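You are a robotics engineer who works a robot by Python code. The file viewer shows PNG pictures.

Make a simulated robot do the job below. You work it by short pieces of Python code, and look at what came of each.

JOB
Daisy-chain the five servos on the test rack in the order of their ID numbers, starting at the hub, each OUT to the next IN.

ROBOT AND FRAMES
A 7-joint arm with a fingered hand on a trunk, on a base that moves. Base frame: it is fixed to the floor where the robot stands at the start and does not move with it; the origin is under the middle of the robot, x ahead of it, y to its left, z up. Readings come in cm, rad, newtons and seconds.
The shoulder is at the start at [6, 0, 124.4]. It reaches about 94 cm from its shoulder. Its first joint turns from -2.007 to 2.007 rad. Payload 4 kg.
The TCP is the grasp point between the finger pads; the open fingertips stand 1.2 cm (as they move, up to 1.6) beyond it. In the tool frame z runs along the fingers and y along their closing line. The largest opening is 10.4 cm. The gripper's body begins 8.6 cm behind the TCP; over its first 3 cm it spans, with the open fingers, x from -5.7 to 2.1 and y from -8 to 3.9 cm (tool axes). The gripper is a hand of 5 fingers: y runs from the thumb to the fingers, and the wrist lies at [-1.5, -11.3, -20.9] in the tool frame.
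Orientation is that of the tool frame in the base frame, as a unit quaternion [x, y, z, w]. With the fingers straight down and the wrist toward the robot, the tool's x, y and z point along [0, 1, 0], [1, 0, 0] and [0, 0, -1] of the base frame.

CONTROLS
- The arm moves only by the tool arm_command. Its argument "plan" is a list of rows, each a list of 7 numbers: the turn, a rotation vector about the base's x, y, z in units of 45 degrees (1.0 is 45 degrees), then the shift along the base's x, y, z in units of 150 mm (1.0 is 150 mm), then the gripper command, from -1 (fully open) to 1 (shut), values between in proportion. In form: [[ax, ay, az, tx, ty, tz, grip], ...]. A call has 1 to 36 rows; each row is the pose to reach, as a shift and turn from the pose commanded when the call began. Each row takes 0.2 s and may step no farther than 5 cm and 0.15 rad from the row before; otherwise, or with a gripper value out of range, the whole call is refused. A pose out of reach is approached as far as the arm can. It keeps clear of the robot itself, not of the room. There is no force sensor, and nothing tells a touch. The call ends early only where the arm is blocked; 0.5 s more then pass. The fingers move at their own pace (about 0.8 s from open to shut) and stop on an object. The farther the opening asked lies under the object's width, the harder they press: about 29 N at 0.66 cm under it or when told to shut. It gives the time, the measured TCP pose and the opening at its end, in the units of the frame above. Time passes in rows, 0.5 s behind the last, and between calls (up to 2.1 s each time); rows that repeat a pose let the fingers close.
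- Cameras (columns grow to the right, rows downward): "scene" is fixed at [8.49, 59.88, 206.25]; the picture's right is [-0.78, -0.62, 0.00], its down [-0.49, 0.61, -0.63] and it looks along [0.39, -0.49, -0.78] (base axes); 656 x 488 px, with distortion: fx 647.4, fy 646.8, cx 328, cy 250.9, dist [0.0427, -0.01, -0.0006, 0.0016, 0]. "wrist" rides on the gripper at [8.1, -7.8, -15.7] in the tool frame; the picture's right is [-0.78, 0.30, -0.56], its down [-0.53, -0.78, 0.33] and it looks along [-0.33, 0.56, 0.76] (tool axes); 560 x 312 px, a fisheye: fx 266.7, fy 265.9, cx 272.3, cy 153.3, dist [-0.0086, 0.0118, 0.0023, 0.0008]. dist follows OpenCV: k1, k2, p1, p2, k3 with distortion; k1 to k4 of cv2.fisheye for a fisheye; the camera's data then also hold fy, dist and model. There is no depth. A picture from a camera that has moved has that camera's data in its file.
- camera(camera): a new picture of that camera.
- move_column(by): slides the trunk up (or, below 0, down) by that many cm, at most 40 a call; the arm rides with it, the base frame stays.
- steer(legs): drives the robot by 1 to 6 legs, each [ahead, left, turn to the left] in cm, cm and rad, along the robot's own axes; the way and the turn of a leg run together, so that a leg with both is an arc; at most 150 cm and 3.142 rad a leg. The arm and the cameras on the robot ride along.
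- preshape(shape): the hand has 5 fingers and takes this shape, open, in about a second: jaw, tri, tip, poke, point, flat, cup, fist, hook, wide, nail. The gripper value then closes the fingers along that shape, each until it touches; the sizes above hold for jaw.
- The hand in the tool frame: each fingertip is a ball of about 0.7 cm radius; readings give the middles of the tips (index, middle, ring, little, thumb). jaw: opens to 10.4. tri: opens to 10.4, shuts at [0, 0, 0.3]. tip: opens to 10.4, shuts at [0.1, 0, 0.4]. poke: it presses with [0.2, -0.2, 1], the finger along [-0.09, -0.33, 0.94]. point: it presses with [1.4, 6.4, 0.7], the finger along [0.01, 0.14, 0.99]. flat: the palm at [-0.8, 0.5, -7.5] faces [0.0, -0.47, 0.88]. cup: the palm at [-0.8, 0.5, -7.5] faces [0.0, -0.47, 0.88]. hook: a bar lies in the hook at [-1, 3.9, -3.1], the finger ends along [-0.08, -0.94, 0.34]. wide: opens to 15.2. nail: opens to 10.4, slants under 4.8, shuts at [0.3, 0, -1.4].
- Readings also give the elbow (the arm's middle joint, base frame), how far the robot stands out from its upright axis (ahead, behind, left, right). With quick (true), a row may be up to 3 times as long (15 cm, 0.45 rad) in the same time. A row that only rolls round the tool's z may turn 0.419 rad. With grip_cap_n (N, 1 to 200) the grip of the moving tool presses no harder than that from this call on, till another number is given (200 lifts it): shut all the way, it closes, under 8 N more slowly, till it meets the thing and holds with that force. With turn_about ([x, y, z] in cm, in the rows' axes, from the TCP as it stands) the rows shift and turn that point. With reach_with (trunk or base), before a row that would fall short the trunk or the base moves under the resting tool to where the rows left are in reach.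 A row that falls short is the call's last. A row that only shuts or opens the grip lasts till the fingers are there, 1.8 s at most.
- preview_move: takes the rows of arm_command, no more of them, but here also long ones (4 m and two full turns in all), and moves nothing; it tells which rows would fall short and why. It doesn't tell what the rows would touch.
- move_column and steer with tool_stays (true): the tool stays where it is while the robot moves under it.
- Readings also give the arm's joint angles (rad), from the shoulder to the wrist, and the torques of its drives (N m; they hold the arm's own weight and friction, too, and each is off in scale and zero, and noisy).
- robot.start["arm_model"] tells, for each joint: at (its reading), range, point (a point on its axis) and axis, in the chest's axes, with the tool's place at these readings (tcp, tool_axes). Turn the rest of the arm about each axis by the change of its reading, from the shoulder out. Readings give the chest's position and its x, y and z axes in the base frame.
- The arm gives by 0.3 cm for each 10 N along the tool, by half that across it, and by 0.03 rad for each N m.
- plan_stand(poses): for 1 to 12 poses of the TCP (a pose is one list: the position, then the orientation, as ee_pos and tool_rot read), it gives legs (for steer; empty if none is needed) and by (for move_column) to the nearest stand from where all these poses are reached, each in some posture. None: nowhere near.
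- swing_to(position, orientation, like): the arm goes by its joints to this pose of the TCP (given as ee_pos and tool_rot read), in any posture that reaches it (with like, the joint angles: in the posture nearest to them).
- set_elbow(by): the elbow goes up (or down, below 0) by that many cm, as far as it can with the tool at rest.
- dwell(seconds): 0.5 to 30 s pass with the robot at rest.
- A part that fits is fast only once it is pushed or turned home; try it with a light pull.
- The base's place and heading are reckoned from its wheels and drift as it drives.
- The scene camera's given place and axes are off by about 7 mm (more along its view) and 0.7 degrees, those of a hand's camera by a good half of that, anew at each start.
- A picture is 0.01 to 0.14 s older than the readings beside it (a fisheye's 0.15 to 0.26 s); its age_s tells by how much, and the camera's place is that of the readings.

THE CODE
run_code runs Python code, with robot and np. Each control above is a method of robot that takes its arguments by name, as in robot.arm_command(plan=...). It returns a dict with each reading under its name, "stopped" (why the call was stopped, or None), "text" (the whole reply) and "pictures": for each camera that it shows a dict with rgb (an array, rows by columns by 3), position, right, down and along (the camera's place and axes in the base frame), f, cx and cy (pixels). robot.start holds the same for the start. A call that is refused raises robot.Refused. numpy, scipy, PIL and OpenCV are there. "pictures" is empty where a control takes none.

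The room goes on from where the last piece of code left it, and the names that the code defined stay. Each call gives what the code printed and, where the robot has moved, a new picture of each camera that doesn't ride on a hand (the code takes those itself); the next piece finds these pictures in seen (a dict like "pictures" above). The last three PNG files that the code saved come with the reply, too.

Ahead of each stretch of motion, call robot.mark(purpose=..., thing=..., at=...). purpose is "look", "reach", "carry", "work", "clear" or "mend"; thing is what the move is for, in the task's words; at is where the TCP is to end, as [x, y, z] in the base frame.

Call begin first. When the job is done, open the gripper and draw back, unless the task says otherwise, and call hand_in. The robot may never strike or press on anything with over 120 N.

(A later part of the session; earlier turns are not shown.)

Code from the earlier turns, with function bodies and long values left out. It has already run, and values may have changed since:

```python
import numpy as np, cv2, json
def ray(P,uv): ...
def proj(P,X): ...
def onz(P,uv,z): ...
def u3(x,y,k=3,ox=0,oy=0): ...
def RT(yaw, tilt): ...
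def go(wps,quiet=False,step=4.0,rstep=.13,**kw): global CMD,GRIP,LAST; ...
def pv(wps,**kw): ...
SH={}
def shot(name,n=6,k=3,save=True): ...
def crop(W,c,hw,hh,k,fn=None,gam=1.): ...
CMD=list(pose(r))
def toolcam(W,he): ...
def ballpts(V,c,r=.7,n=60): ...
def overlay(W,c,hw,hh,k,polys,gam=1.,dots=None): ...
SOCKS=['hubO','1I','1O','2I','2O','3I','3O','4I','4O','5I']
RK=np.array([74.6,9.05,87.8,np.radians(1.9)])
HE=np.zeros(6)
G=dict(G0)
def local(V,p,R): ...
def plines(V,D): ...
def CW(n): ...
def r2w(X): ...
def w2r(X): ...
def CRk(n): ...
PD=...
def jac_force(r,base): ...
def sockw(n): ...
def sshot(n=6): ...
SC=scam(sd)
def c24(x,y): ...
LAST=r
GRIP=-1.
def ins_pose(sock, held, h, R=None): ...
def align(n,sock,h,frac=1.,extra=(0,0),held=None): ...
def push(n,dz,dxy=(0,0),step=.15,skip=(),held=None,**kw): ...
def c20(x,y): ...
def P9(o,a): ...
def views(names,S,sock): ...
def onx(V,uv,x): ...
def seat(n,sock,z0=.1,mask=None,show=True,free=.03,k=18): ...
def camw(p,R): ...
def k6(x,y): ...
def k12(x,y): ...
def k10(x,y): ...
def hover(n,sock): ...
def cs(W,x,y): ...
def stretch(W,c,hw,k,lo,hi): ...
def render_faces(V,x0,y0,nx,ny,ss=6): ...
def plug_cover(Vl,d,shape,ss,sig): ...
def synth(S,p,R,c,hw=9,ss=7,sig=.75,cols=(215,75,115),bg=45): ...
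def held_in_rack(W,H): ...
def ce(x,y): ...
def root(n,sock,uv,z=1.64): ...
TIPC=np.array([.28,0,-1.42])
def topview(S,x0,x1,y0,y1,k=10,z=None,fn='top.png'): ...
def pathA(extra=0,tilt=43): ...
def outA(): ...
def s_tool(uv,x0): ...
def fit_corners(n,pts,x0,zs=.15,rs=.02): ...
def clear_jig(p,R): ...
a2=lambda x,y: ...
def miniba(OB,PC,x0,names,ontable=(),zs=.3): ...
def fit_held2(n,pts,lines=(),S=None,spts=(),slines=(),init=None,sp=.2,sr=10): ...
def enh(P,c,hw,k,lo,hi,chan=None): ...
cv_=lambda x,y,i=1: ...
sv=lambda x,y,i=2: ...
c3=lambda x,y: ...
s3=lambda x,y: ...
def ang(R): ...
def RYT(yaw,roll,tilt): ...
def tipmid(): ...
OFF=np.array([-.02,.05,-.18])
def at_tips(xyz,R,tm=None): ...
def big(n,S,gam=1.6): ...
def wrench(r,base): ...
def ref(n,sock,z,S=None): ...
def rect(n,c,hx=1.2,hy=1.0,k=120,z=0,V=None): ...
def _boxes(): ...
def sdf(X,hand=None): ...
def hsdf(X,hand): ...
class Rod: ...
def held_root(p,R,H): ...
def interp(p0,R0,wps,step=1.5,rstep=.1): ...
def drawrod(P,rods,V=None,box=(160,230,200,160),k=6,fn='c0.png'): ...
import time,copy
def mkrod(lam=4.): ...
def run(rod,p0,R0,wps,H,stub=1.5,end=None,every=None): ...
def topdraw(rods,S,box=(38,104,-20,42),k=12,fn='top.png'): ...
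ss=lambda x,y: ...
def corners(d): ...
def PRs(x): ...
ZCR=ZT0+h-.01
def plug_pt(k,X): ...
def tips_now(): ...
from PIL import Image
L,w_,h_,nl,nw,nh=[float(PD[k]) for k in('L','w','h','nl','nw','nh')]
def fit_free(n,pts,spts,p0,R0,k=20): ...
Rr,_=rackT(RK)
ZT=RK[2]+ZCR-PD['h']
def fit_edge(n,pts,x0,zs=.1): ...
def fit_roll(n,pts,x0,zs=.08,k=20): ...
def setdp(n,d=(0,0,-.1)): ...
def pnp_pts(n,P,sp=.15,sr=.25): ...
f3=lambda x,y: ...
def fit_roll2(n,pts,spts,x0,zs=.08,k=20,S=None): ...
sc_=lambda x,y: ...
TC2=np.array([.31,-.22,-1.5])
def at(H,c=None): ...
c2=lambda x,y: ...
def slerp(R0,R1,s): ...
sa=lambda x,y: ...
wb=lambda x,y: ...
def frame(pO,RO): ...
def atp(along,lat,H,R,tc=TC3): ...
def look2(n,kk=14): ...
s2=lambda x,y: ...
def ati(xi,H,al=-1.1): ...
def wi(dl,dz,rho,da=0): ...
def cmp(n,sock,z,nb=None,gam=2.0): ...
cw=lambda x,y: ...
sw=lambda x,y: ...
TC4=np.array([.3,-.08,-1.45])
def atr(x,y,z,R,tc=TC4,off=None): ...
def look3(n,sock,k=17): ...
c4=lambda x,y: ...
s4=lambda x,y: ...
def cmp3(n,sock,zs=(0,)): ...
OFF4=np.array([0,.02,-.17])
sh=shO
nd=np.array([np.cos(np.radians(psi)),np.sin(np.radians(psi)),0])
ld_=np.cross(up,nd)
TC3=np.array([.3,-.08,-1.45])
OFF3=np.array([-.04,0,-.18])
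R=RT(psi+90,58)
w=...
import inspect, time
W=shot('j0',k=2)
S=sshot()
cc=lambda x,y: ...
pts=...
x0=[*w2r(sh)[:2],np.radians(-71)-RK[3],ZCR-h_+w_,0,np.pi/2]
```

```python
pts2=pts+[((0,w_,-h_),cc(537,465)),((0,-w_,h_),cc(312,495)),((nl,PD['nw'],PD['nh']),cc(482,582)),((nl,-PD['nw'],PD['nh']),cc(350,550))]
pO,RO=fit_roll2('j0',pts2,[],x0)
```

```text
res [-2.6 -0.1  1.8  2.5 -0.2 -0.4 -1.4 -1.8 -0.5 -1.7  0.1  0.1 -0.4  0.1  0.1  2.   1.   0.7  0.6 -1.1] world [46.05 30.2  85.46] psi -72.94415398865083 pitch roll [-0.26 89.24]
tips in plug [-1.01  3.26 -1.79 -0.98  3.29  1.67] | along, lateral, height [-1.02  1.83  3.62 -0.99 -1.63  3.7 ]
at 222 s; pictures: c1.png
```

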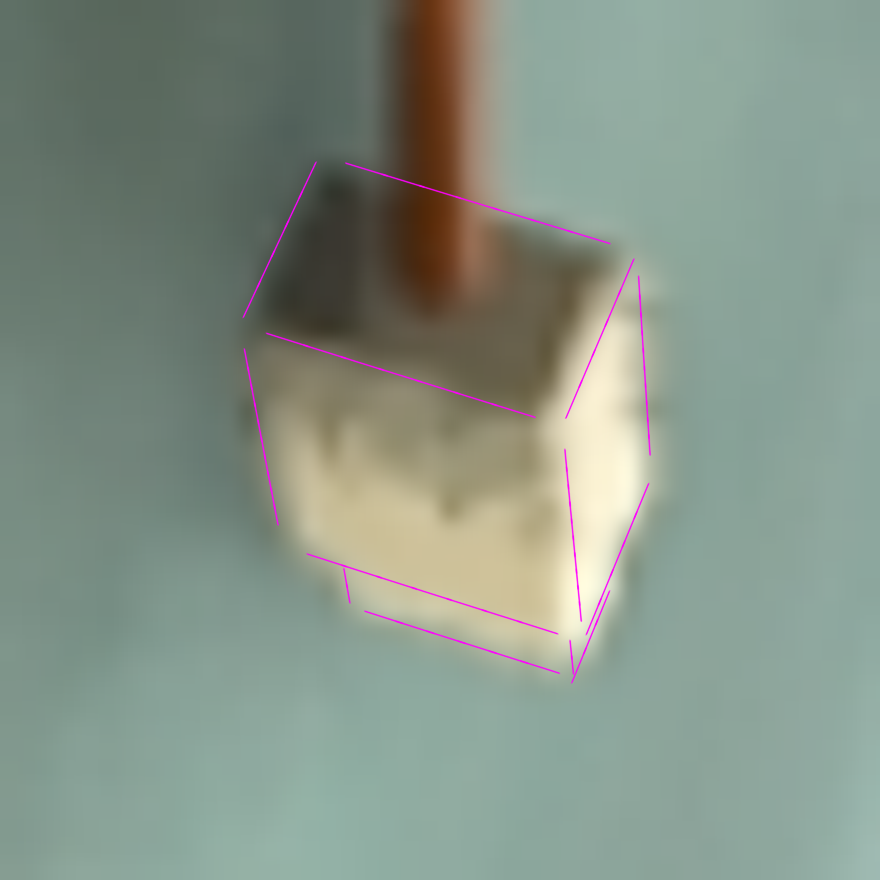

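```python
sh,nd,ld_=frame(pO,RO);print(sh,nd,ld_)
V=CW('j0');W=SH['j0']
for uv in [(229,170),(229.5,160),(231.5,151),(236,147),(242,149),(250,154),(260,160),(266,166),(272,168)]:
    for z in(0.15,):
        X=onz(V,np.array(uv,float),sh[2]-.6+z);X=np.ravel(X);print(uv,X,'along/lat',(X-sh)@nd,(X-sh)@ld_)
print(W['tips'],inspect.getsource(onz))
R=RT(17.5,58);p=atp(-1,0,.85,R)
for nm,x in [('idx tip',W['tips'][0]),('thumb',W['tips'][4]),('DIP',(0.4,3.0,-1.9)),('PIP',(0.5,4.2,-3.9)),('mid',W['tips'][1]),('thumbIP',(0.2,-3.6,-2.4)),('MCP',(1.1,2.75,-8)),('cam',(8.1,-7.8,-15.7))]:
    X=p+OFF3+R@np.array(x);print(nm,X,(X-sh)@nd,(X-sh)@ld_,X[2]-ZT)
```

```text
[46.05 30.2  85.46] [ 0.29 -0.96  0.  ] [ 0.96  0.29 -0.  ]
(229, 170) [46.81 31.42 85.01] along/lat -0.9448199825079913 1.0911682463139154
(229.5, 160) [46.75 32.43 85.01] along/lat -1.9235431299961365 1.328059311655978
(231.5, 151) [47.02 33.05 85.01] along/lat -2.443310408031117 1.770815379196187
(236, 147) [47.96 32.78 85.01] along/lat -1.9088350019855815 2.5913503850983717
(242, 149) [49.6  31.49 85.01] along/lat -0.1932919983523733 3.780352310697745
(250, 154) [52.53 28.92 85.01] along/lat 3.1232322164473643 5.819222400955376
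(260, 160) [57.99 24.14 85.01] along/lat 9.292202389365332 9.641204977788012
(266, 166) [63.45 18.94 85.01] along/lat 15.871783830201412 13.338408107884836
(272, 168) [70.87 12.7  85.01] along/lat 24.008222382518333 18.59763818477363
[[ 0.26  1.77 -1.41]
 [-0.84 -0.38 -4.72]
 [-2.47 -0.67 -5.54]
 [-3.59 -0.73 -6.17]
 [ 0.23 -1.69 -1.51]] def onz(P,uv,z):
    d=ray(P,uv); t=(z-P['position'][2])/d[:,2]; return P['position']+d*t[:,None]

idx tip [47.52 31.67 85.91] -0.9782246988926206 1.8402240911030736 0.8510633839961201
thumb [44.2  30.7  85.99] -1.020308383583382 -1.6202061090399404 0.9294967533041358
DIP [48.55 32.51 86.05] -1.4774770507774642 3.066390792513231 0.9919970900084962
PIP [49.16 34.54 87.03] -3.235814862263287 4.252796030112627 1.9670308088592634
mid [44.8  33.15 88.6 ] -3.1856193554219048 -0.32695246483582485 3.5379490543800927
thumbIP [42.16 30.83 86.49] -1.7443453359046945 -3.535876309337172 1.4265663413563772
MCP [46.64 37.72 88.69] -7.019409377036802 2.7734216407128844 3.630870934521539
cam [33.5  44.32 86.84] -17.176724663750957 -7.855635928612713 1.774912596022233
at 222 s; pictures: none, as the robot has not moved
```

```python
R=RT(17.5,58);p=atp(-1,-.08,.85,R)
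robot.mark(purpose='reach',thing='orange lead, free plug',at=[float(x) for x in p])
TQ=np.mean([robot.camera(camera='wrist').get('joint torques',LAST['joint torques']) for i in range(4)],0)
go([(atp(-1,-.08,1.5,R),R,None,1.2),(p,R,None,.35)],grip_cap_n=5);print('F',jac_force(LAST,TQ))
W=shot('j1',save=False);setdp('j1');V=local(CRk('j1'),pO,RO);Vt=toolcam(W,HE)
Image.fromarray(np.hstack([np.array(crop(W,(268,190),36,40,11,gam=.7)),overlay(W,(268,190),36,40,11,plines(V,PD)+[ballpts(Vt,W['tips'][i]) for i in(0,4)],gam=.7)])).save('c0.png')
t=w2r(W['vp']+W['tips'][[0,4]]@W['vR'].T);print((t-pO)@RO)
```

```text
t 223.6 n 4 pos [46.08 29.97 85.5 ] err [-0.12  0.12 -0.07] roterr [ 0.11 -0.3  -0.12] w 2.01 q [-0.96  1.26  0.56  1.67  1.65 -1.69 -1.4 ] tips [0.26, 1.77, -1.41] [0.23, -1.69, -1.51] chest [17.17, 0.31, 116.38]
F [ 1.26  0.85 -2.58]
[[-1.11  0.51 -1.72]
 [-1.16  0.52  1.74]]
at 224 s; pictures: scene, c0.png
```

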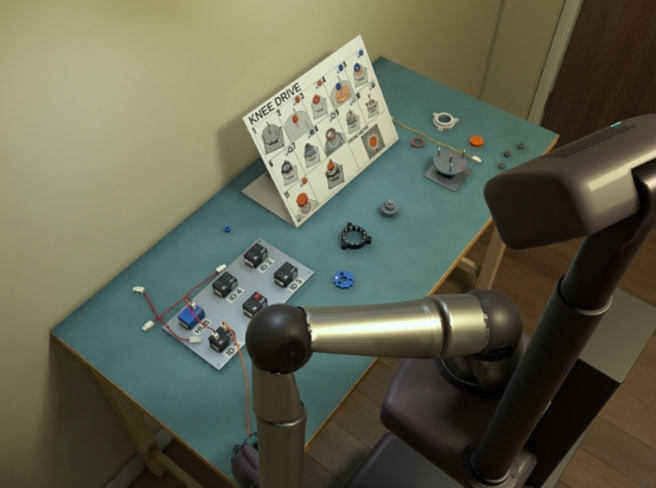

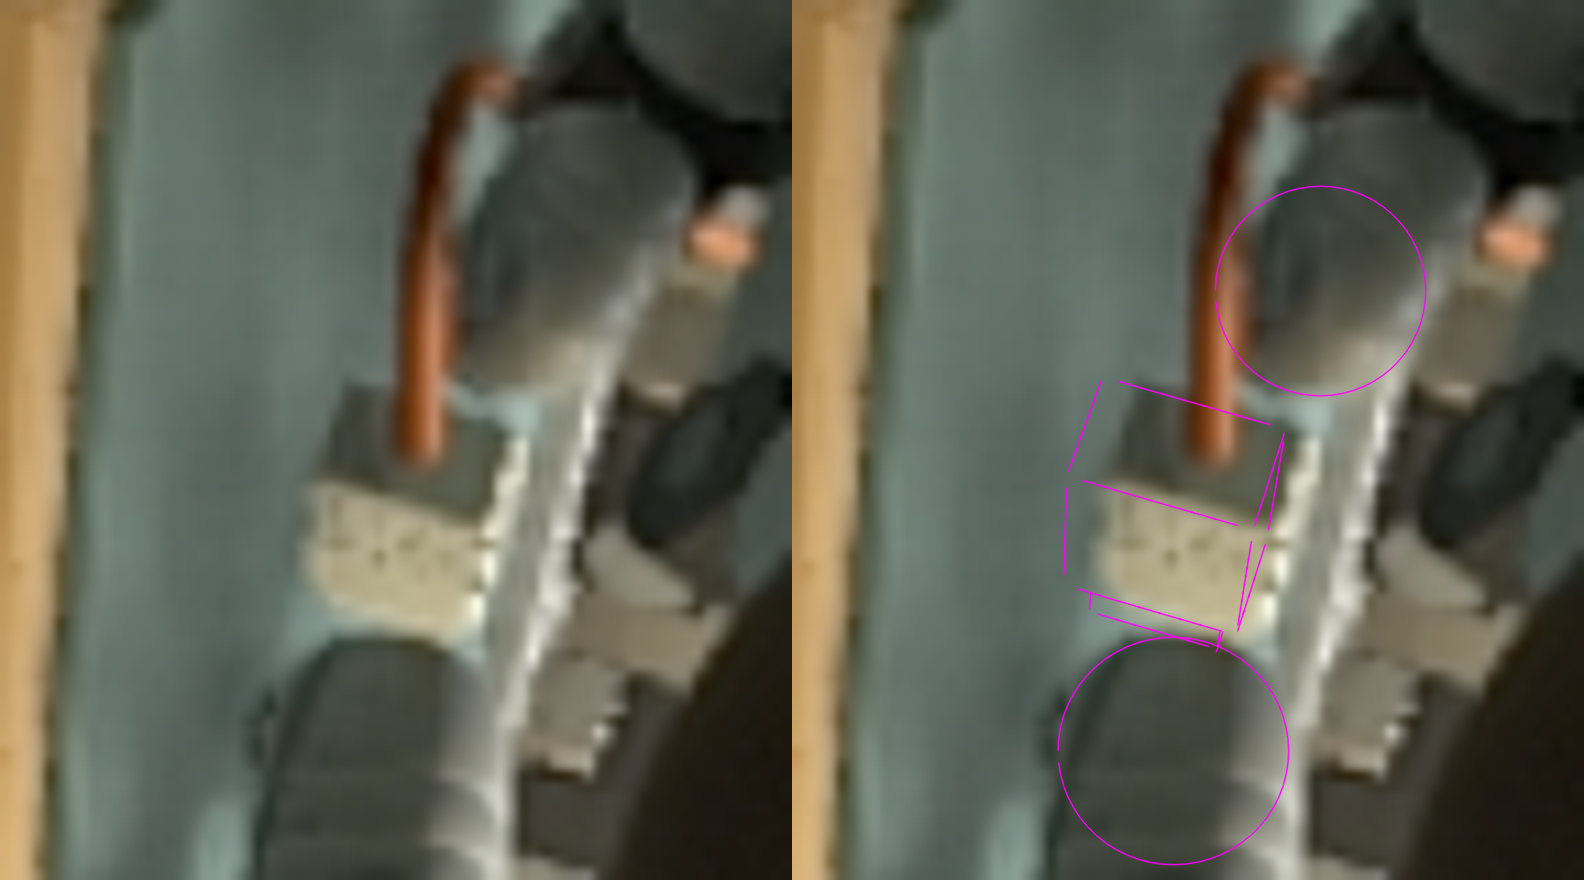

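```python
go([(CMD[0]+[0,0,-.08],None,None),(None,None,1.)],grip_cap_n=5);print('F',jac_force(LAST,TQ))
W=shot('j2',n=8,save=False);setdp('j2');V=local(CRk('j2'),pO+[0,0,.2],RO);Vt=toolcam(W,HE)
Image.fromarray(np.hstack([np.array(crop(W,(268,190),36,40,11,gam=.7)),overlay(W,(268,190),36,40,11,plines(V,PD)+[ballpts(Vt,W['tips'][i]) for i in(0,4)],gam=.7)])).save('c0.png')
print(W['tips'])
```

```text
t 225.4 n 2 pos [46.29 29.91 85.42] err [ 0.09  0.06 -0.07] roterr [ 0.11 -0.3  -0.12] w 0.29 q [-0.96  1.26  0.56  1.67  1.65 -1.68 -1.4 ] tips [0.37, 0.68, -1.22] [0.31, -1.2, -1.45] chest [17.17, 0.31, 116.38]
F [ 0.36  0.99 -1.46]
[[ 0.37  0.68 -1.22]
 [-0.86 -0.4  -5.32]
 [-2.49 -0.65 -6.05]
 [-3.55 -0.8  -6.63]
 [ 0.31 -1.2  -1.45]]
at 225 s; pictures: scene, c0.png
```

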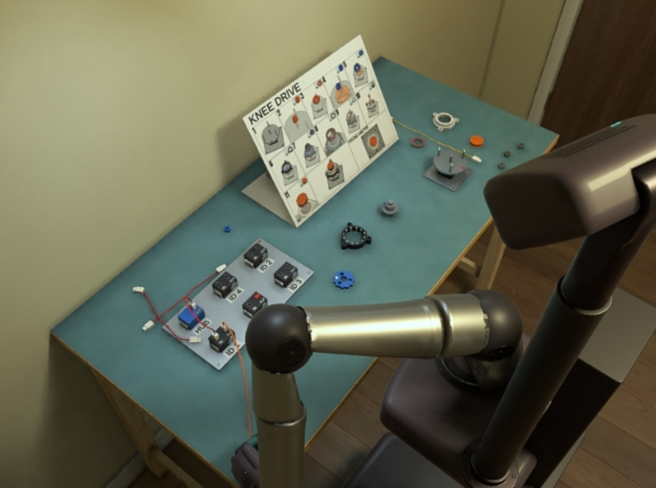

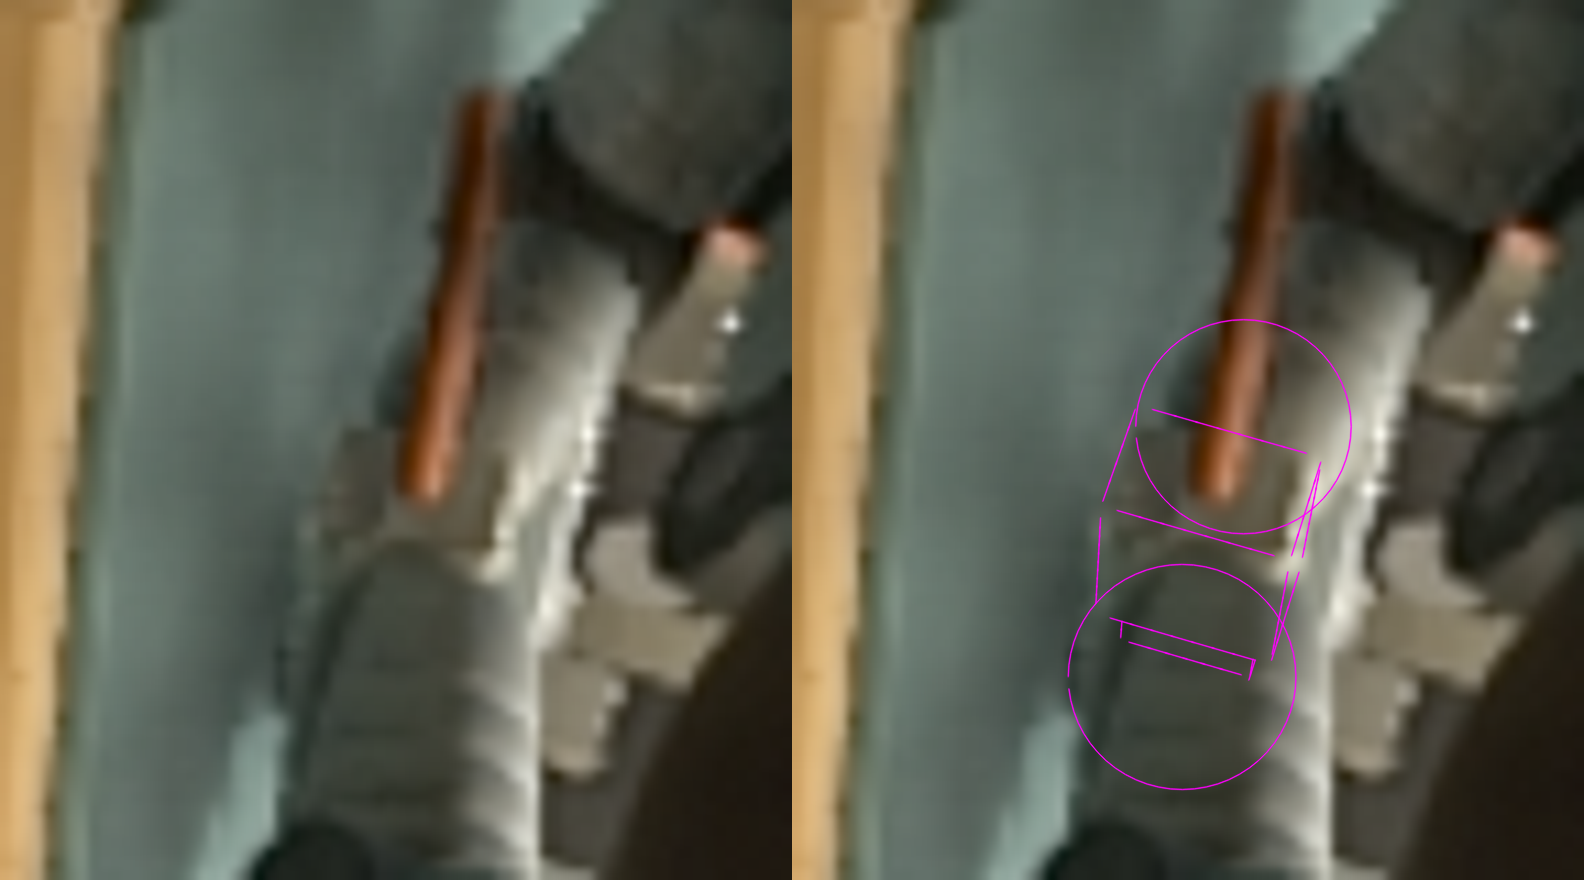

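```python
W=SH['j2'];HO=(W['vR'].T@(r2w(pO+[0,0,.2])-W['vp']),W['vR'].T@Rr@RO);print(HO)
pins,Rins=ins_pose('2I' if '2I' in SOCKS else SOCKS[0],HO,1.0,RT(-87.8,-32));print(SOCKS,pins,Rins@HO[1])
robot.mark(purpose='carry',thing='orange lead, free plug to ID 2 IN',at=[float(x) for x in pins])
go([(CMD[0]+[0,0,.8],None,None,.8),(CMD[0]+[.3,-.8,3.5],None,None,1.4)],grip_cap_n=6)
W=shot('j3',n=8,k=2);Vt=toolcam(W,HE)
Image.fromarray(np.hstack([np.array(crop(W,(268,190),36,40,11,gam=.7)),overlay(W,(268,190),36,40,11,plines(local(Vt,*HO),PD)+[ballpts(Vt,W['tips'][i]) for i in(0,4)],gam=.7)])).save('c0.png')
```

```text
(array([-0.1 , -0.14, -0.47]), array([[-0.53, -0.85, -0.01],
       [-0.01,  0.02, -1.  ],
       [ 0.85, -0.53, -0.01]]))
['hubO', '1I', '1O', '2I', '2O', '3I', '3O', '4I', '4O', '5I'] [79.65 -0.14 90.08] [[-0.01 -1.   -0.06]
 [ 0.01 -0.06  1.  ]
 [-1.    0.    0.01]]
t 226.9 n 4 pos [46.27 29.04 88.9 ] err [-0.23 -0.01 -0.09] roterr [ 0.11 -0.3  -0.12] w 0.28 q [-0.93  1.17  0.58  1.75  1.68 -1.7  -1.42] tips [0.37, 0.68, -1.22] [0.22, -1.18, -1.52] chest [17.17, 0.31, 116.38]
at 227 s; pictures: scene, w_j3.png, c0.png
```

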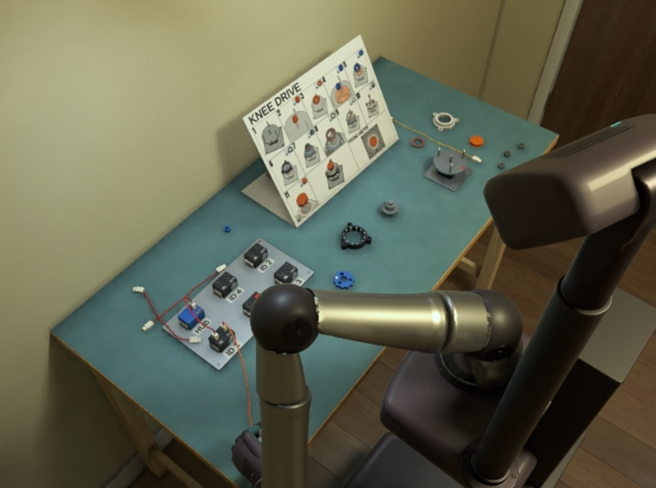

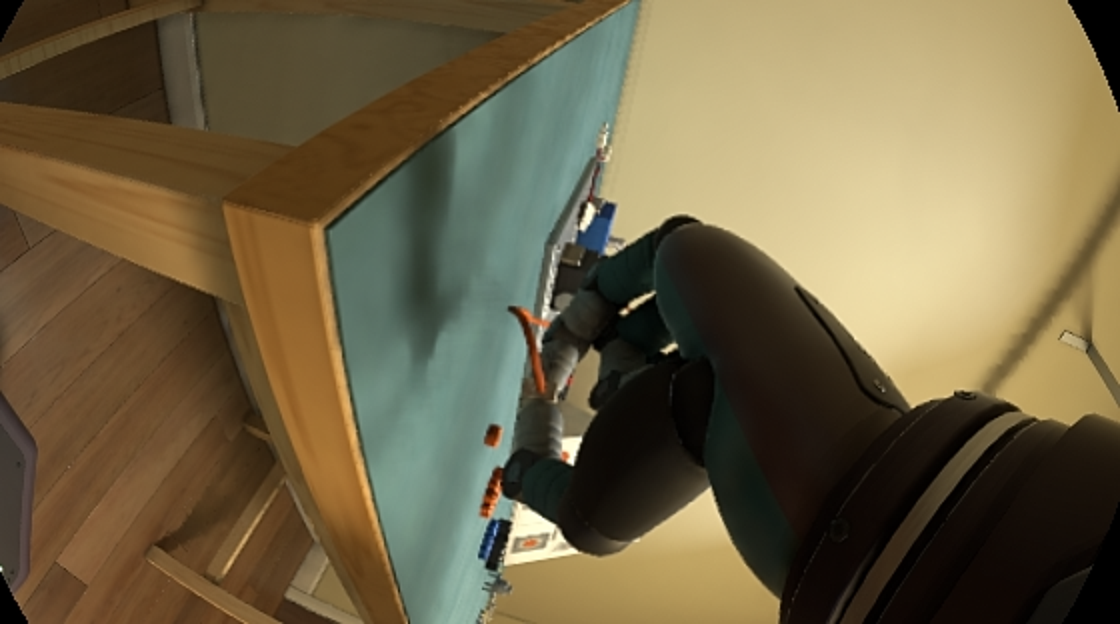

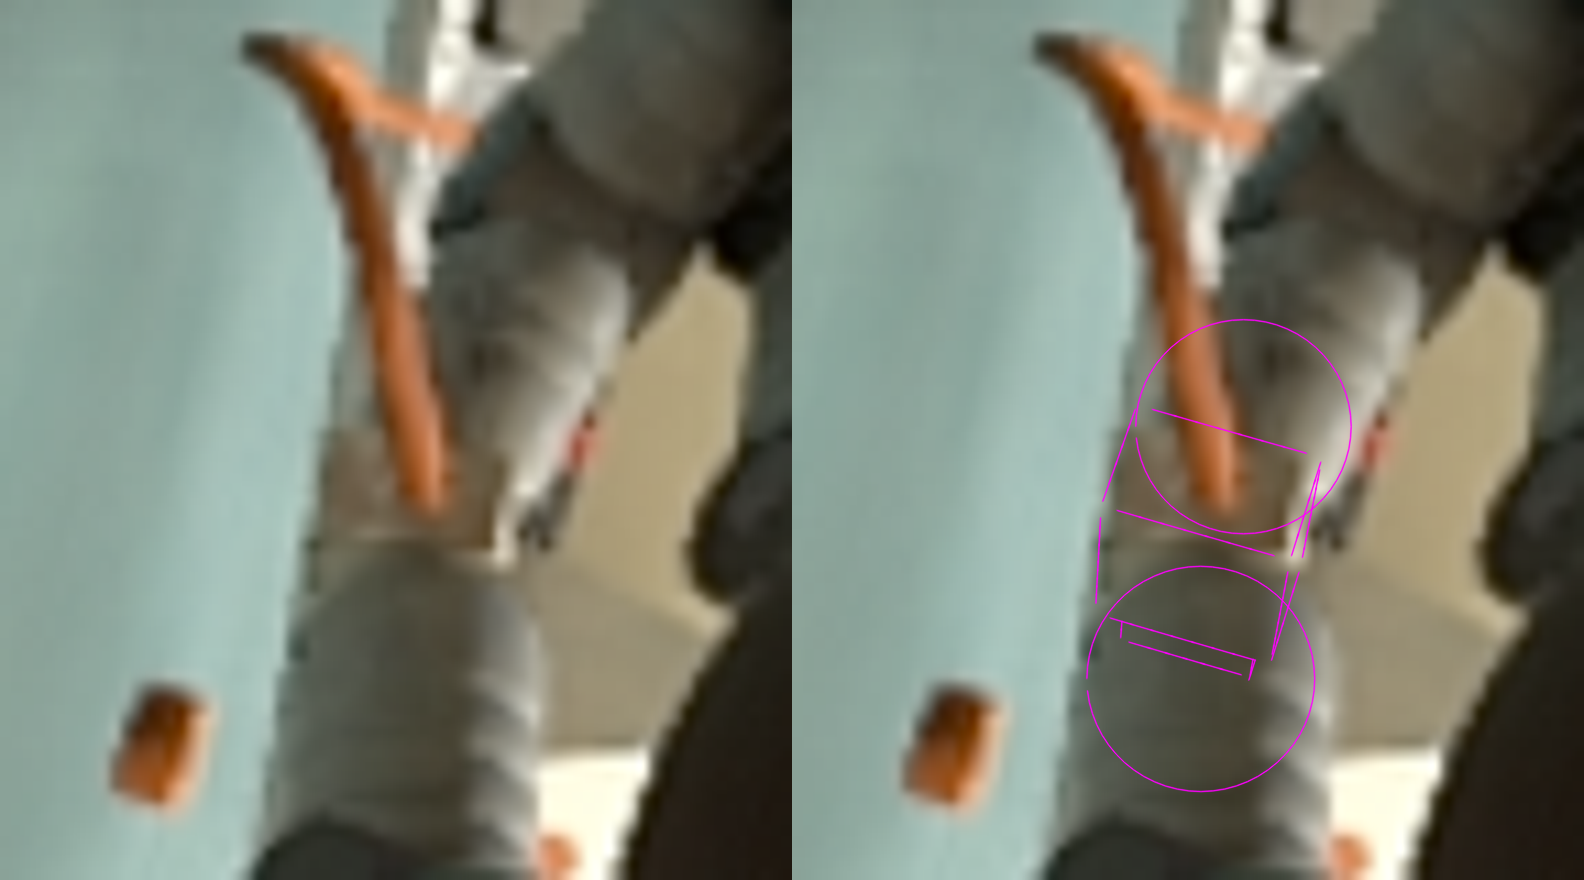

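```python
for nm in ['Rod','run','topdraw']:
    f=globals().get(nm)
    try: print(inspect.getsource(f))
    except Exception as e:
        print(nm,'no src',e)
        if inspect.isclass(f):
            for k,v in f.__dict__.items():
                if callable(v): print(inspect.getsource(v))
S=sshot(8);crop(S,(222,372),50,65,8,'c0.png',gam=.8)
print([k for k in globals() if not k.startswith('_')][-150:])
```

```text
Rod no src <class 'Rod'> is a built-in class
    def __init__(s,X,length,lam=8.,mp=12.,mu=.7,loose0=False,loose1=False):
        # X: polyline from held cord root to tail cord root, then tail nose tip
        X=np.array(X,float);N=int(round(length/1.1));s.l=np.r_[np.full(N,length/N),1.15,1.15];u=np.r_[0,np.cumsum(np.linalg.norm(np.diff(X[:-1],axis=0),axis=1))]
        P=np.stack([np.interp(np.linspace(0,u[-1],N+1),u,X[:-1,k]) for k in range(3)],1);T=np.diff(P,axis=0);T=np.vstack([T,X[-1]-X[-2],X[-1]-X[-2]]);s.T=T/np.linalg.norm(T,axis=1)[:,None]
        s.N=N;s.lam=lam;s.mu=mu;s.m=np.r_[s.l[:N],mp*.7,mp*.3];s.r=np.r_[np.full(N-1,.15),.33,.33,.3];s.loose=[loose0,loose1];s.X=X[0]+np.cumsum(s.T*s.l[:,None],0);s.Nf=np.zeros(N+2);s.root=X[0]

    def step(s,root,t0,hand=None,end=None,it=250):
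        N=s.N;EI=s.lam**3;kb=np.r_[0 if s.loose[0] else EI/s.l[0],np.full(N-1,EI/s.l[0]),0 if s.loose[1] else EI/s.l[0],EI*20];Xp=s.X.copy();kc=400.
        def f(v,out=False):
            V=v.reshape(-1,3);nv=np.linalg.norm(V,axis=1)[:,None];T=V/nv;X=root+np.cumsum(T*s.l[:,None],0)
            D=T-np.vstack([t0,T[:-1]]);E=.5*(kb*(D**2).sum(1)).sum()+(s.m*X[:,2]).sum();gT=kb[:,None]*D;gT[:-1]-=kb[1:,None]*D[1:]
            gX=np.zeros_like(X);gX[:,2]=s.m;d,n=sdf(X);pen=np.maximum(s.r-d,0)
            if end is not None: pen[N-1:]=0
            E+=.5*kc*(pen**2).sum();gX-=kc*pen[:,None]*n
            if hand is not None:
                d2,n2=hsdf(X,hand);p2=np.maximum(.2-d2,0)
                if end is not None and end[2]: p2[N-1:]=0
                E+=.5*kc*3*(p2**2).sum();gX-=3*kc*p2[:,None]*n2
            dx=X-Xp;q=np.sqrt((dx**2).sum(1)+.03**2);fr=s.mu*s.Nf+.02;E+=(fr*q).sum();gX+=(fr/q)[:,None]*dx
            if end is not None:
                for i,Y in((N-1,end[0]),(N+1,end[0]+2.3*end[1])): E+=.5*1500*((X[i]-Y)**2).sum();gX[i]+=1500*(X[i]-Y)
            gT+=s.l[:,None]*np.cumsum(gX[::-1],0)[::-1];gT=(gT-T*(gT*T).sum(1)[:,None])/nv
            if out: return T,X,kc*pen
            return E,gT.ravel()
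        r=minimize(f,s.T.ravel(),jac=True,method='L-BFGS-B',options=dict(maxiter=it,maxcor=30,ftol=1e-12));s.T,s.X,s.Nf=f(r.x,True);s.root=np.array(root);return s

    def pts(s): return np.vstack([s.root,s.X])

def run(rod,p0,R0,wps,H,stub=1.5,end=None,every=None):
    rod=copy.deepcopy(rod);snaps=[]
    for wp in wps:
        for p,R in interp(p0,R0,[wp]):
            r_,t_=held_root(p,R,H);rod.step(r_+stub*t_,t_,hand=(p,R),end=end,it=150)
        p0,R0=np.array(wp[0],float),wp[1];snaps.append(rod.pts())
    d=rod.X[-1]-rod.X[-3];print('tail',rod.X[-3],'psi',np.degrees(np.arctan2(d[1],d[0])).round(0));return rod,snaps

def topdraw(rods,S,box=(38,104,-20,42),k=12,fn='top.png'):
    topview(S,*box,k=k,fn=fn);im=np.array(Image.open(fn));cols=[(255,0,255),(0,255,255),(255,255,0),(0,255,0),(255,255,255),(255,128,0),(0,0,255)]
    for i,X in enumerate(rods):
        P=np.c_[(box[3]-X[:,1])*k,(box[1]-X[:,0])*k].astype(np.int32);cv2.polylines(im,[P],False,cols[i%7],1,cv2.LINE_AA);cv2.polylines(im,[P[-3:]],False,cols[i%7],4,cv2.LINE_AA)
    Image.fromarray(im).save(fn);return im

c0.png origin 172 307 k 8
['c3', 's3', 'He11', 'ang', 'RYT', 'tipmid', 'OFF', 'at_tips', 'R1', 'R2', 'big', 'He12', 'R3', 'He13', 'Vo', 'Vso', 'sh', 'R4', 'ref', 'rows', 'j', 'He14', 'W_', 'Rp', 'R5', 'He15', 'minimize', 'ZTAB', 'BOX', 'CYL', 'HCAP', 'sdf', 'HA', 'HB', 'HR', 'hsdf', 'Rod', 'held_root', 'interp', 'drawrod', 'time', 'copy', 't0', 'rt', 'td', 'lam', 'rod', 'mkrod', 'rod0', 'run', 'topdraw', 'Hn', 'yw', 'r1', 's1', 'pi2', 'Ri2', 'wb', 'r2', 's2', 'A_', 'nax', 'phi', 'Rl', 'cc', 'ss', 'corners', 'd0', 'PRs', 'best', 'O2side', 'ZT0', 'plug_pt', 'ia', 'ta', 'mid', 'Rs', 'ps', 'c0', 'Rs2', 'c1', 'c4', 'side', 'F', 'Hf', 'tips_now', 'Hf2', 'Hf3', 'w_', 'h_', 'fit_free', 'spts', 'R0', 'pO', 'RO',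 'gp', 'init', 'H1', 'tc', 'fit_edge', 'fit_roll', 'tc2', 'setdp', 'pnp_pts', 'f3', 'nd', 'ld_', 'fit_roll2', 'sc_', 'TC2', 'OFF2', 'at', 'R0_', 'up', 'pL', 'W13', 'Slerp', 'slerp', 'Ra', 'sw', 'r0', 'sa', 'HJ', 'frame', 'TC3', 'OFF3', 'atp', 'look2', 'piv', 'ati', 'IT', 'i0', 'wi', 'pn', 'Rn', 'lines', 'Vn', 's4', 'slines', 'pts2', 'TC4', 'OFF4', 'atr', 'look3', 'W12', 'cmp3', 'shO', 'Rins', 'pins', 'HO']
at 227 s; pictures: c0.png
```

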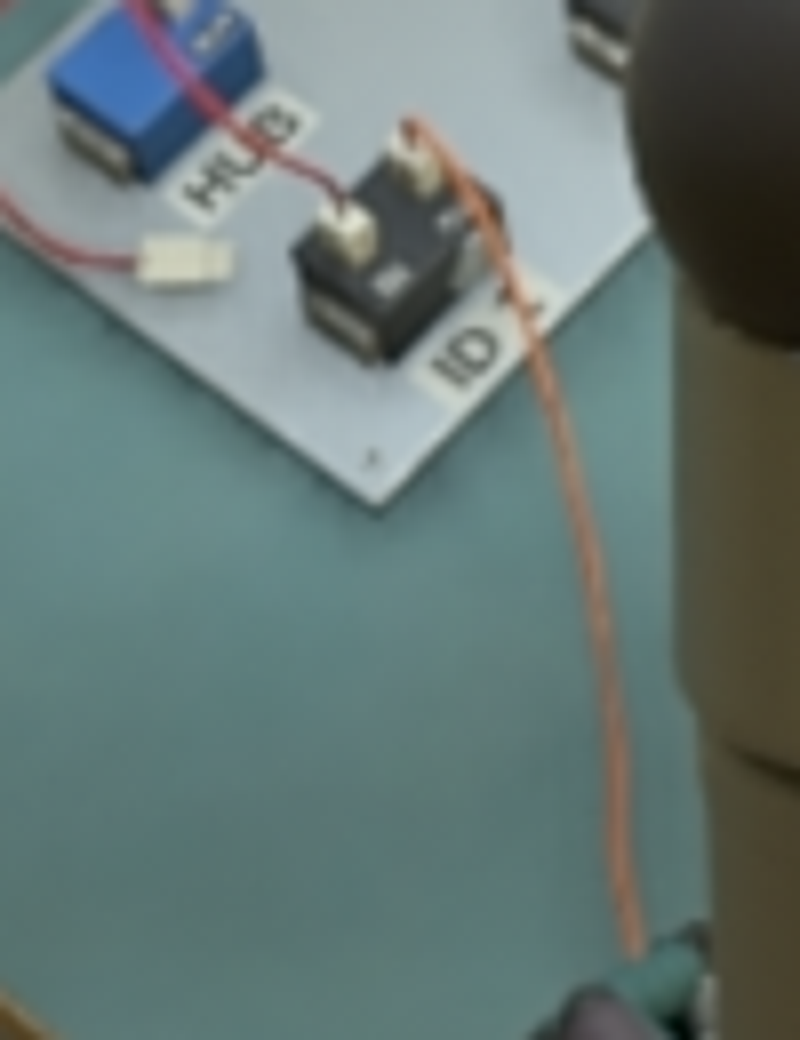

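```python
p0,R0=CMD[0].copy(),CMD[1].copy()
rt_,td_=held_root(p0,R0,HO);e0=sockw('1O')+[0,0,3.1]
def mk(lam=4.):
    rod=Rod([rt_,[47.2,33,88.5],[49,32,87],[55,27,85.4],[63,22,88],e0,e0+[2,-1,0]],31.7,lam=lam,mp=1,mu=.8,loose0=True)
    for i in range(3): rod.step(rt_,td_,hand=(p0,R0),end=(e0,np.array([.88,-.45,0]),True),it=500)
    return rod
rod0=mk();END=(e0,np.array([.88,-.45,0]),True)
sl=lambda s:slerp(R0,Rins,s)
r1=[((50,20,97),sl(.3)),((55,8,100),sl(.7)),((61,4.5,95),sl(1)),((70,4,94),Rins),((79.5,3.5,93.5),Rins),(pins+[0,0,1],Rins),(pins-[0,0,1.7],Rins)]
r2=[((51,26,97),sl(.25)),((60,20,108),sl(.6)),((72,12,113),sl(.9)),((81,5,107),Rins),((82,3,98),Rins),(pins+[0,0,1],Rins),(pins-[0,0,1.7],Rins)]
t0=time.time();a,sa=run(rod0,p0,R0,r1,HO,stub=0,end=END);b,sb=run(rod0,p0,R0,r2,HO,stub=0,end=END);print(time.time()-t0)
i1=topdraw(sa,S,box=(40,90,-10,38),k=15);i2=topdraw(sb,S,box=(40,90,-10,38),k=15);Image.fromarray(np.hstack([i1,i2])).save('top.png')
print(sa[-1].round(1));print(sb[-1].round(1))
```

```text
tail [69.59 18.03 91.78] psi -27.0
tail [69.59 18.03 91.78] psi -27.0
35.95194339752197
[[79.3 -0.  90.4]
 [78.6  0.4 89.6]
 [77.9  0.7 88.8]
 [77.2  1.1 88.1]
 [76.5  1.4 87.4]
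 [75.6  1.7 86.8]
 [74.7  2.1 86.4]
 [73.7  2.5 86.1]
 [72.7  2.9 86. ]
 [71.7  3.4 85.9]
 [70.8  4.  85.9]
 [69.9  4.6 86. ]
 [69.1  5.3 86. ]
 [68.3  6.1 86. ]
 [67.7  7.  86. ]
 [67.1  7.9 86. ]
 [66.6  8.9 86. ]
 [66.2  9.9 85.9]
 [65.9 11.  85.9]
 [65.7 12.  86. ]
 [65.6 13.1 86.1]
 [65.6 14.2 86.4]
 [65.7 15.2 86.8]
 [65.9 16.1 87.4]
 [66.2 16.9 88.1]
 [66.6 17.5 88.9]
 [67.2 17.9 89.7]
 [67.8 18.2 90.6]
 [68.6 18.3 91.3]
 [69.6 18.  91.8]
 [70.6 17.5 91.8]
 [71.6 17.  91.8]]
[[79.3 -0.  90.4]
 [80.  -0.6 89.7]
 [80.6 -0.9 88.8]
 [81.1 -1.  87.9]
 [81.4 -0.5 86.9]
 [81.3  0.3 86.2]
 [80.9  1.3 86. ]
 [80.3  2.2 85.9]
 [79.6  3.  85.9]
 [78.9  3.8 86. ]
 [78.2  4.7 86. ]
 [77.5  5.5 86. ]
 [76.8  6.4 86. ]
 [76.1  7.2 86. ]
 [75.4  8.1 86. ]
 [74.7  8.9 86. ]
 [74.   9.8 86. ]
 [73.3 10.6 86. ]
 [72.5 11.4 85.9]
 [71.8 12.2 85.9]
 [71.  13.  86. ]
 [70.3 13.8 86.1]
 [69.6 14.6 86.4]
 [69.  15.4 86.9]
 [68.5 16.1 87.5]
 [68.2 16.8 88.3]
 [68.1 17.4 89.2]
 [68.2 17.9 90.2]
 [68.7 18.1 91.1]
 [69.6 18.  91.8]
 [70.6 17.5 91.8]
 [71.6 17.  91.8]]
at 227 s; pictures: top.png
```

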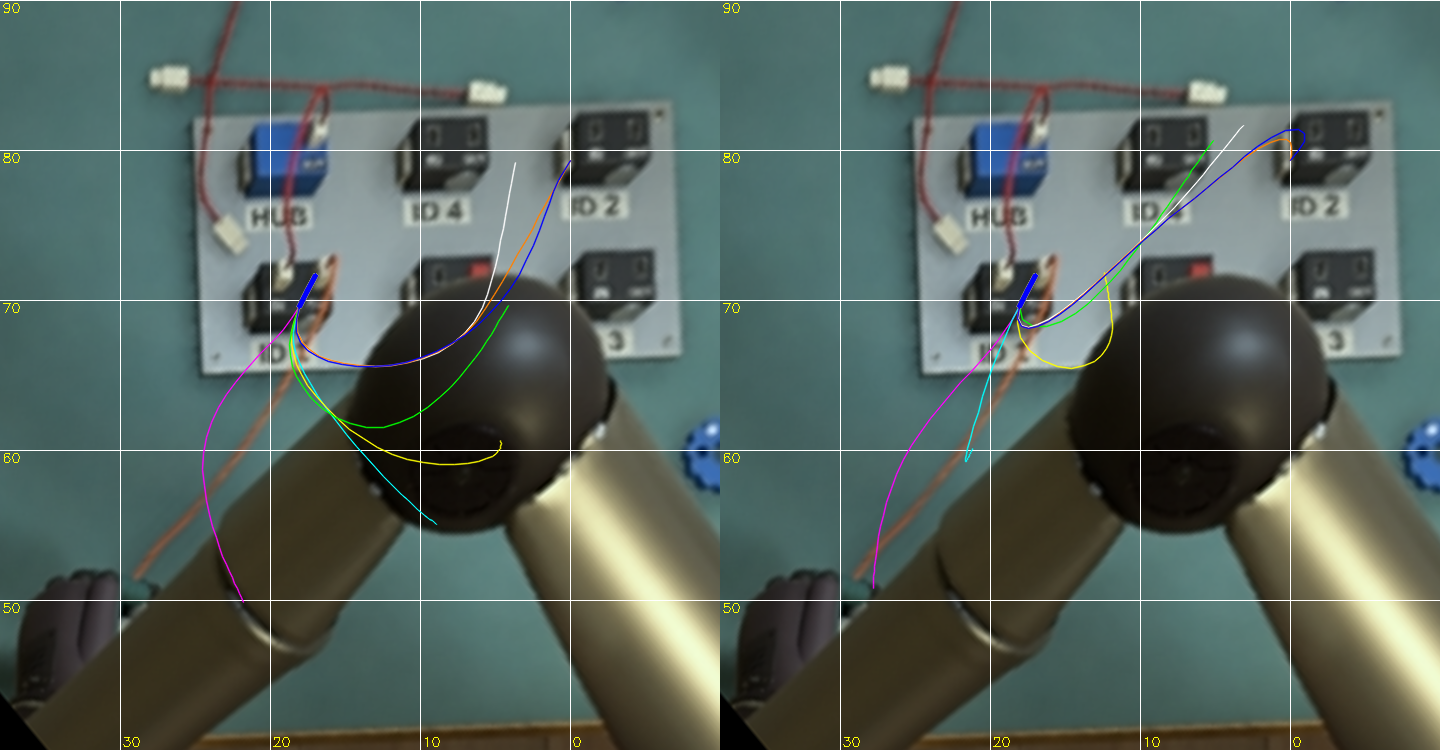

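```python
r2=[((51,26,97),sl(.25)),((59,20,107),sl(.55)),((70,11,113),sl(.85)),((77.5,3,106),Rins),((80,3,98),Rins),((80.2,2.5,94),Rins),(pins+[0,0,1.5],Rins)]
b,sb=run(rod0,p0,R0,r2,HO,stub=0,end=END);topdraw(sb,S,box=(40,90,-10,38),k=15)
for s in sb: print(s[np.argmin(s[:,2])].round(1),end=' ')
pv([(p,R,None,3.) for p,R in r2],rstep=.12)
```

```text
tail [69.59 18.03 91.78] psi -27.0
[61.2 24.6 85.2] [62.7 20.6 87.6] [65.8 16.8 90.9] [68.6 13.6 88.8] [71.4 11.9 85.9] [75.7  7.1 85.9] [77.2  5.5 85.9] 29 every row is in reach
fingertips at the last pose, as now bent (base frame): [[79.2, -0.8, 92.8], [75.8, 0.1, 95.9], [74.0, 0.2, 95.6], [72.7, 0.1, 95.4], [78.9, 1.1, 92.8]]
at 227 s; pictures: scene, top.png
```

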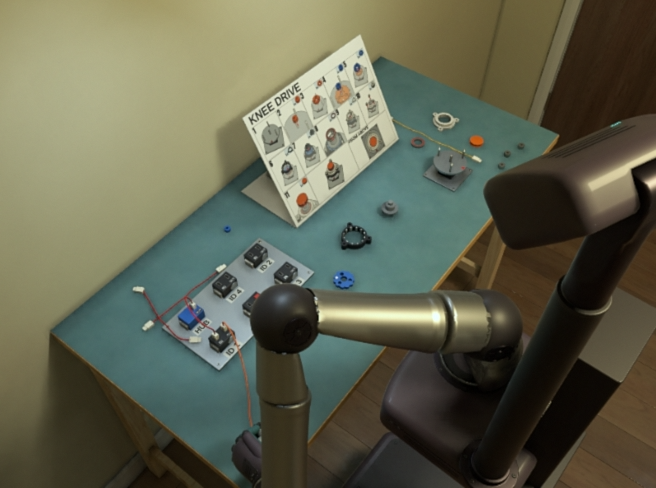

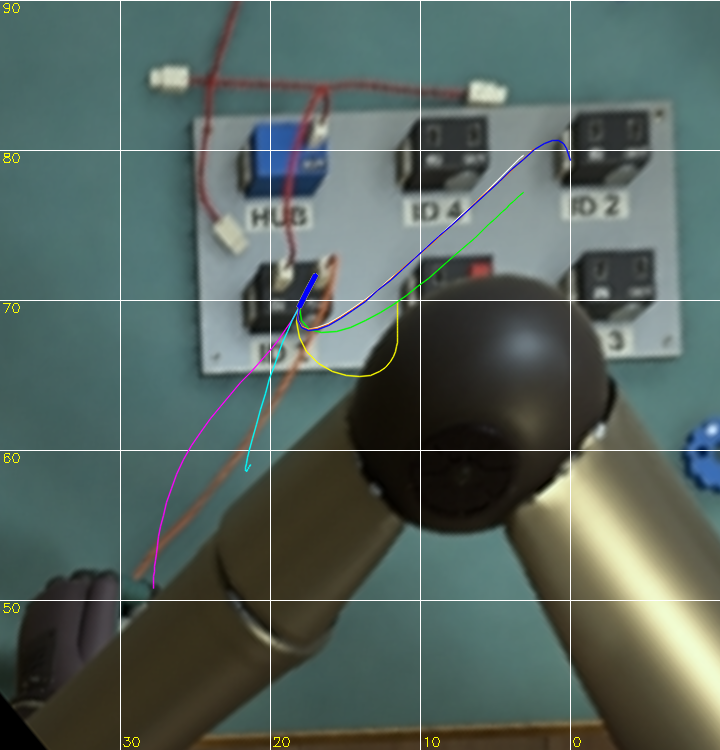

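```python
r2=[((51,26,97),sl(.25)),((59,20,107),sl(.55)),((71,13,113),sl(.85)),((80,5,107),Rins)]
go([(p,R,None,3.) for p,R in r2],rstep=.12,grip_cap_n=6)
W=shot('j4',k=2);S=sshot();crop(S,(240,295),70,70,7,'c0.png',gam=.8)
```

```text
t 231.8 n 22 pos [ 80.03   5.04 106.85] err [ 0.03  0.04 -0.15] roterr [ 0.21 -0.15  0.  ] w 0.28 q [-0.05  0.62  0.4   1.66  1.88 -1.09 -0.3 ] tips [0.37, 0.68, -1.22] [0.26, -1.22, -1.5] chest [17.25, 0.15, 116.25]
c0.png origin 170 225 k 7
at 232 s; pictures: scene, w_j4.png, c0.png
```

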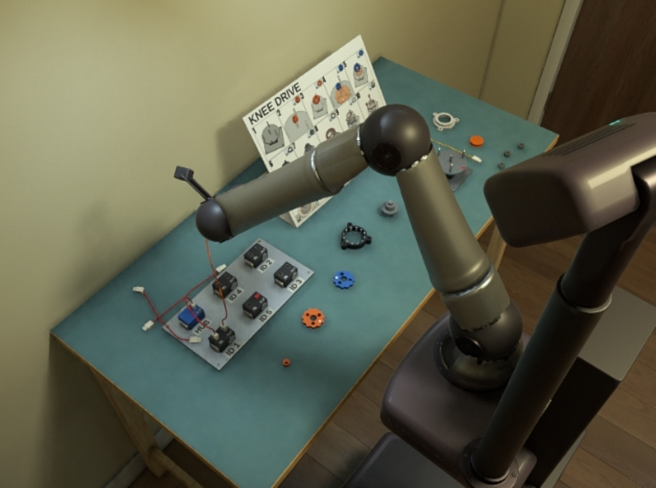

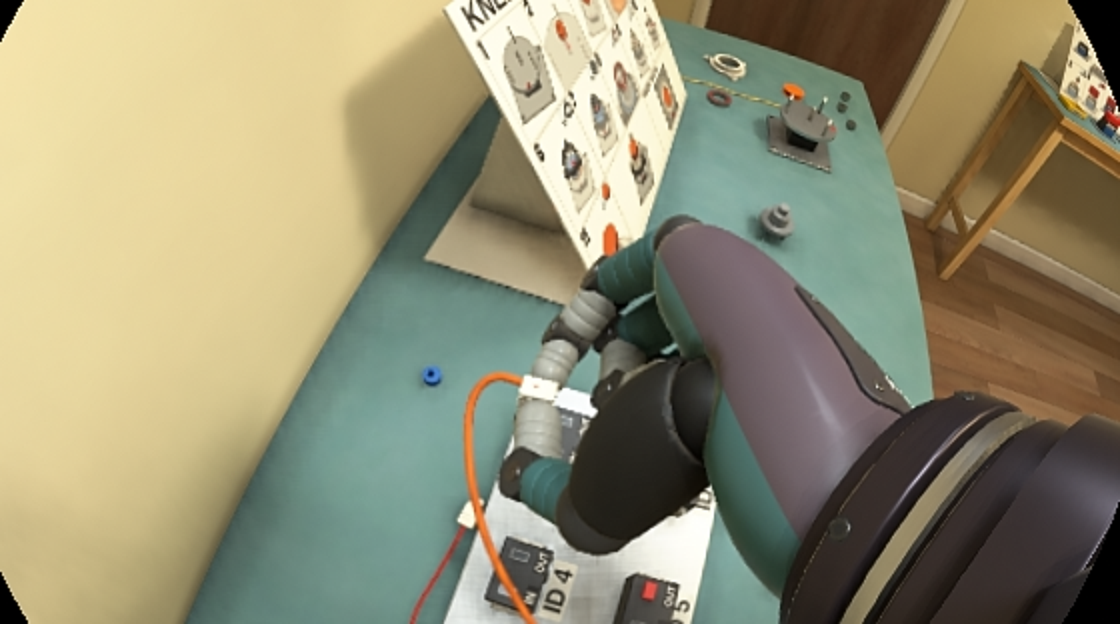

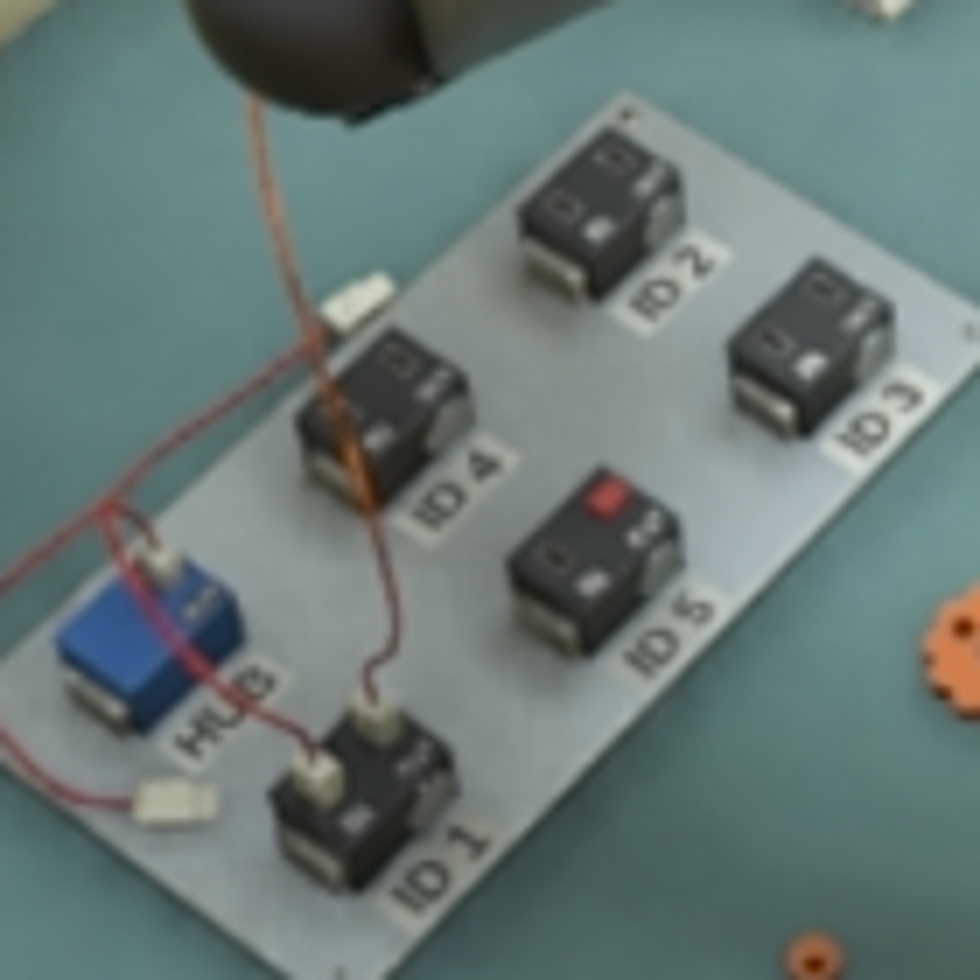

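```python
setdp('j4');V=CRk('j4')
sp=np.array([f3(x,y,7,170,225) if False else u3(x,y,7,170,225) for x,y in [(255,100),(265,190),(290,280),(312,340),(345,430),(372,510),(392,590),(395,645)]])
ss=np.stack([np.interp(np.linspace(0,7,200),np.arange(8),sp[:,k]) for k in(0,1)],1)
for uv in [(250,188),(238,195),(234,215),(237,245),(245,272),(256,295),(266,311)]:
    d=ray(V,np.array(uv,float))[0];ts=np.linspace(8,45,400);X=V['position']+ts[:,None]*d;P=proj(SC,X);D=np.linalg.norm(P[:,None]-ss[None],axis=2).min(1);i=D.argmin();print(uv,r2w(X[i]),D[i].round(1))
p1,R1=CMD[0].copy(),CMD[1].copy();rt_,td_=held_root(p1,R1,HO)
rod1=Rod([rt_,rt_+[2,0,.5],rt_+[3,1,-3],[79,10,96],[73,14,90],e0,e0+[-2,1,0]],31.7,lam=4,mp=1,mu=.8)
END=(e0,np.array([-.3,.9,.3]),True);td1=np.array([.95,-.1,.3])
for i in range(3): rod1.step(rt_,td1,hand=(p1,R1),end=END,it=500)
print(rod1.pts()[::3].round(1))
def run2(rod,p0,R0,wps,td):
    rod=copy.deepcopy(rod);sn=[]
    for wp in wps:
        for p,R in interp(p0,R0,[wp]): rod.step(held_root(p,R,HO)[0],td,hand=(p,R),end=END,it=150)
        p0,R0=np.array(wp[0],float),wp[1];sn.append(rod.pts())
    return sn
sa=run2(rod1,p1,R1,[((77,1,103),Rins),((76.5,1,97),Rins),(pins+[0,0,1.5],Rins),(pins-[0,0,1.7],Rins)],td1)
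sb=run2(rod1,p1,R1,[((78,-1,103),Rins),((78.5,-1,97),Rins),(pins+[0,0,1.5],Rins),(pins-[0,0,1.7],Rins)],td1)
i1=topdraw(sa,S,box=(60,90,-10,28),k=20);i2=topdraw(sb,S,box=(60,90,-10,28),k=20);Image.fromarray(np.hstack([i1,i2])).save('top.png')
print(np.c_[sa[-1],sb[-1]][::2].round(1))
```

```text
(250, 188) [ 82.51   1.84 101.49] 32.1
(238, 195) [84.13  1.48 97.96] 26.2
(234, 215) [83.69  3.72 97.51] 16.7
(237, 245) [ 81.63   7.42 100.4 ] 7.2
(245, 272) [ 79.72  10.   103.49] 1.9
(256, 295) [ 78.24  11.55 104.93] 0.0
(266, 311) [76.37 11.87 82.85] 0.0
[[ 79.7   5.1 109. ]
 [ 81.1   5.4 106.2]
 [ 80.9   5.8 103. ]
 [ 80.3   6.4  99.8]
 [ 79.5   7.2  96.7]
 [ 78.4   8.2  93.8]
 [ 76.8   9.6  91.3]
 [ 74.8  11.6  89.8]
 [ 72.5  13.9  89.7]
 [ 70.6  16.3  90.8]
 [ 69.3  19.1  92.1]]
[[79.3 -0.  90.4 79.3 -0.  90.4]
 [81.4 -0.5 90.2 81.4 -0.5 90.2]
 [83.1 -0.7 88.8 83.1 -0.7 88.9]
 [83.2  0.1 86.9 83.4  0.  87. ]
 [81.7  1.3 86.  82.1  1.4 86. ]
 [79.9  2.6 85.9 80.3  2.7 85.9]
 [78.2  4.  86.  78.7  4.1 86. ]
 [76.7  5.6 86.  77.2  5.7 86. ]
 [75.4  7.3 86.  75.8  7.4 86. ]
 [74.2  9.1 85.9 74.5  9.2 86. ]
 [73.  11.  86.1 73.3 11.  86.2]
 [72.  12.8 86.8 72.2 12.7 87. ]
 [71.2 14.4 88.1 71.3 14.3 88.2]
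 [70.5 15.7 89.6 70.6 15.7 89.7]
 [69.9 17.2 91.2 69.9 17.2 91.2]
 [69.3 19.1 92.1 69.3 19.1 92.1]]
at 232 s; pictures: top.png
```

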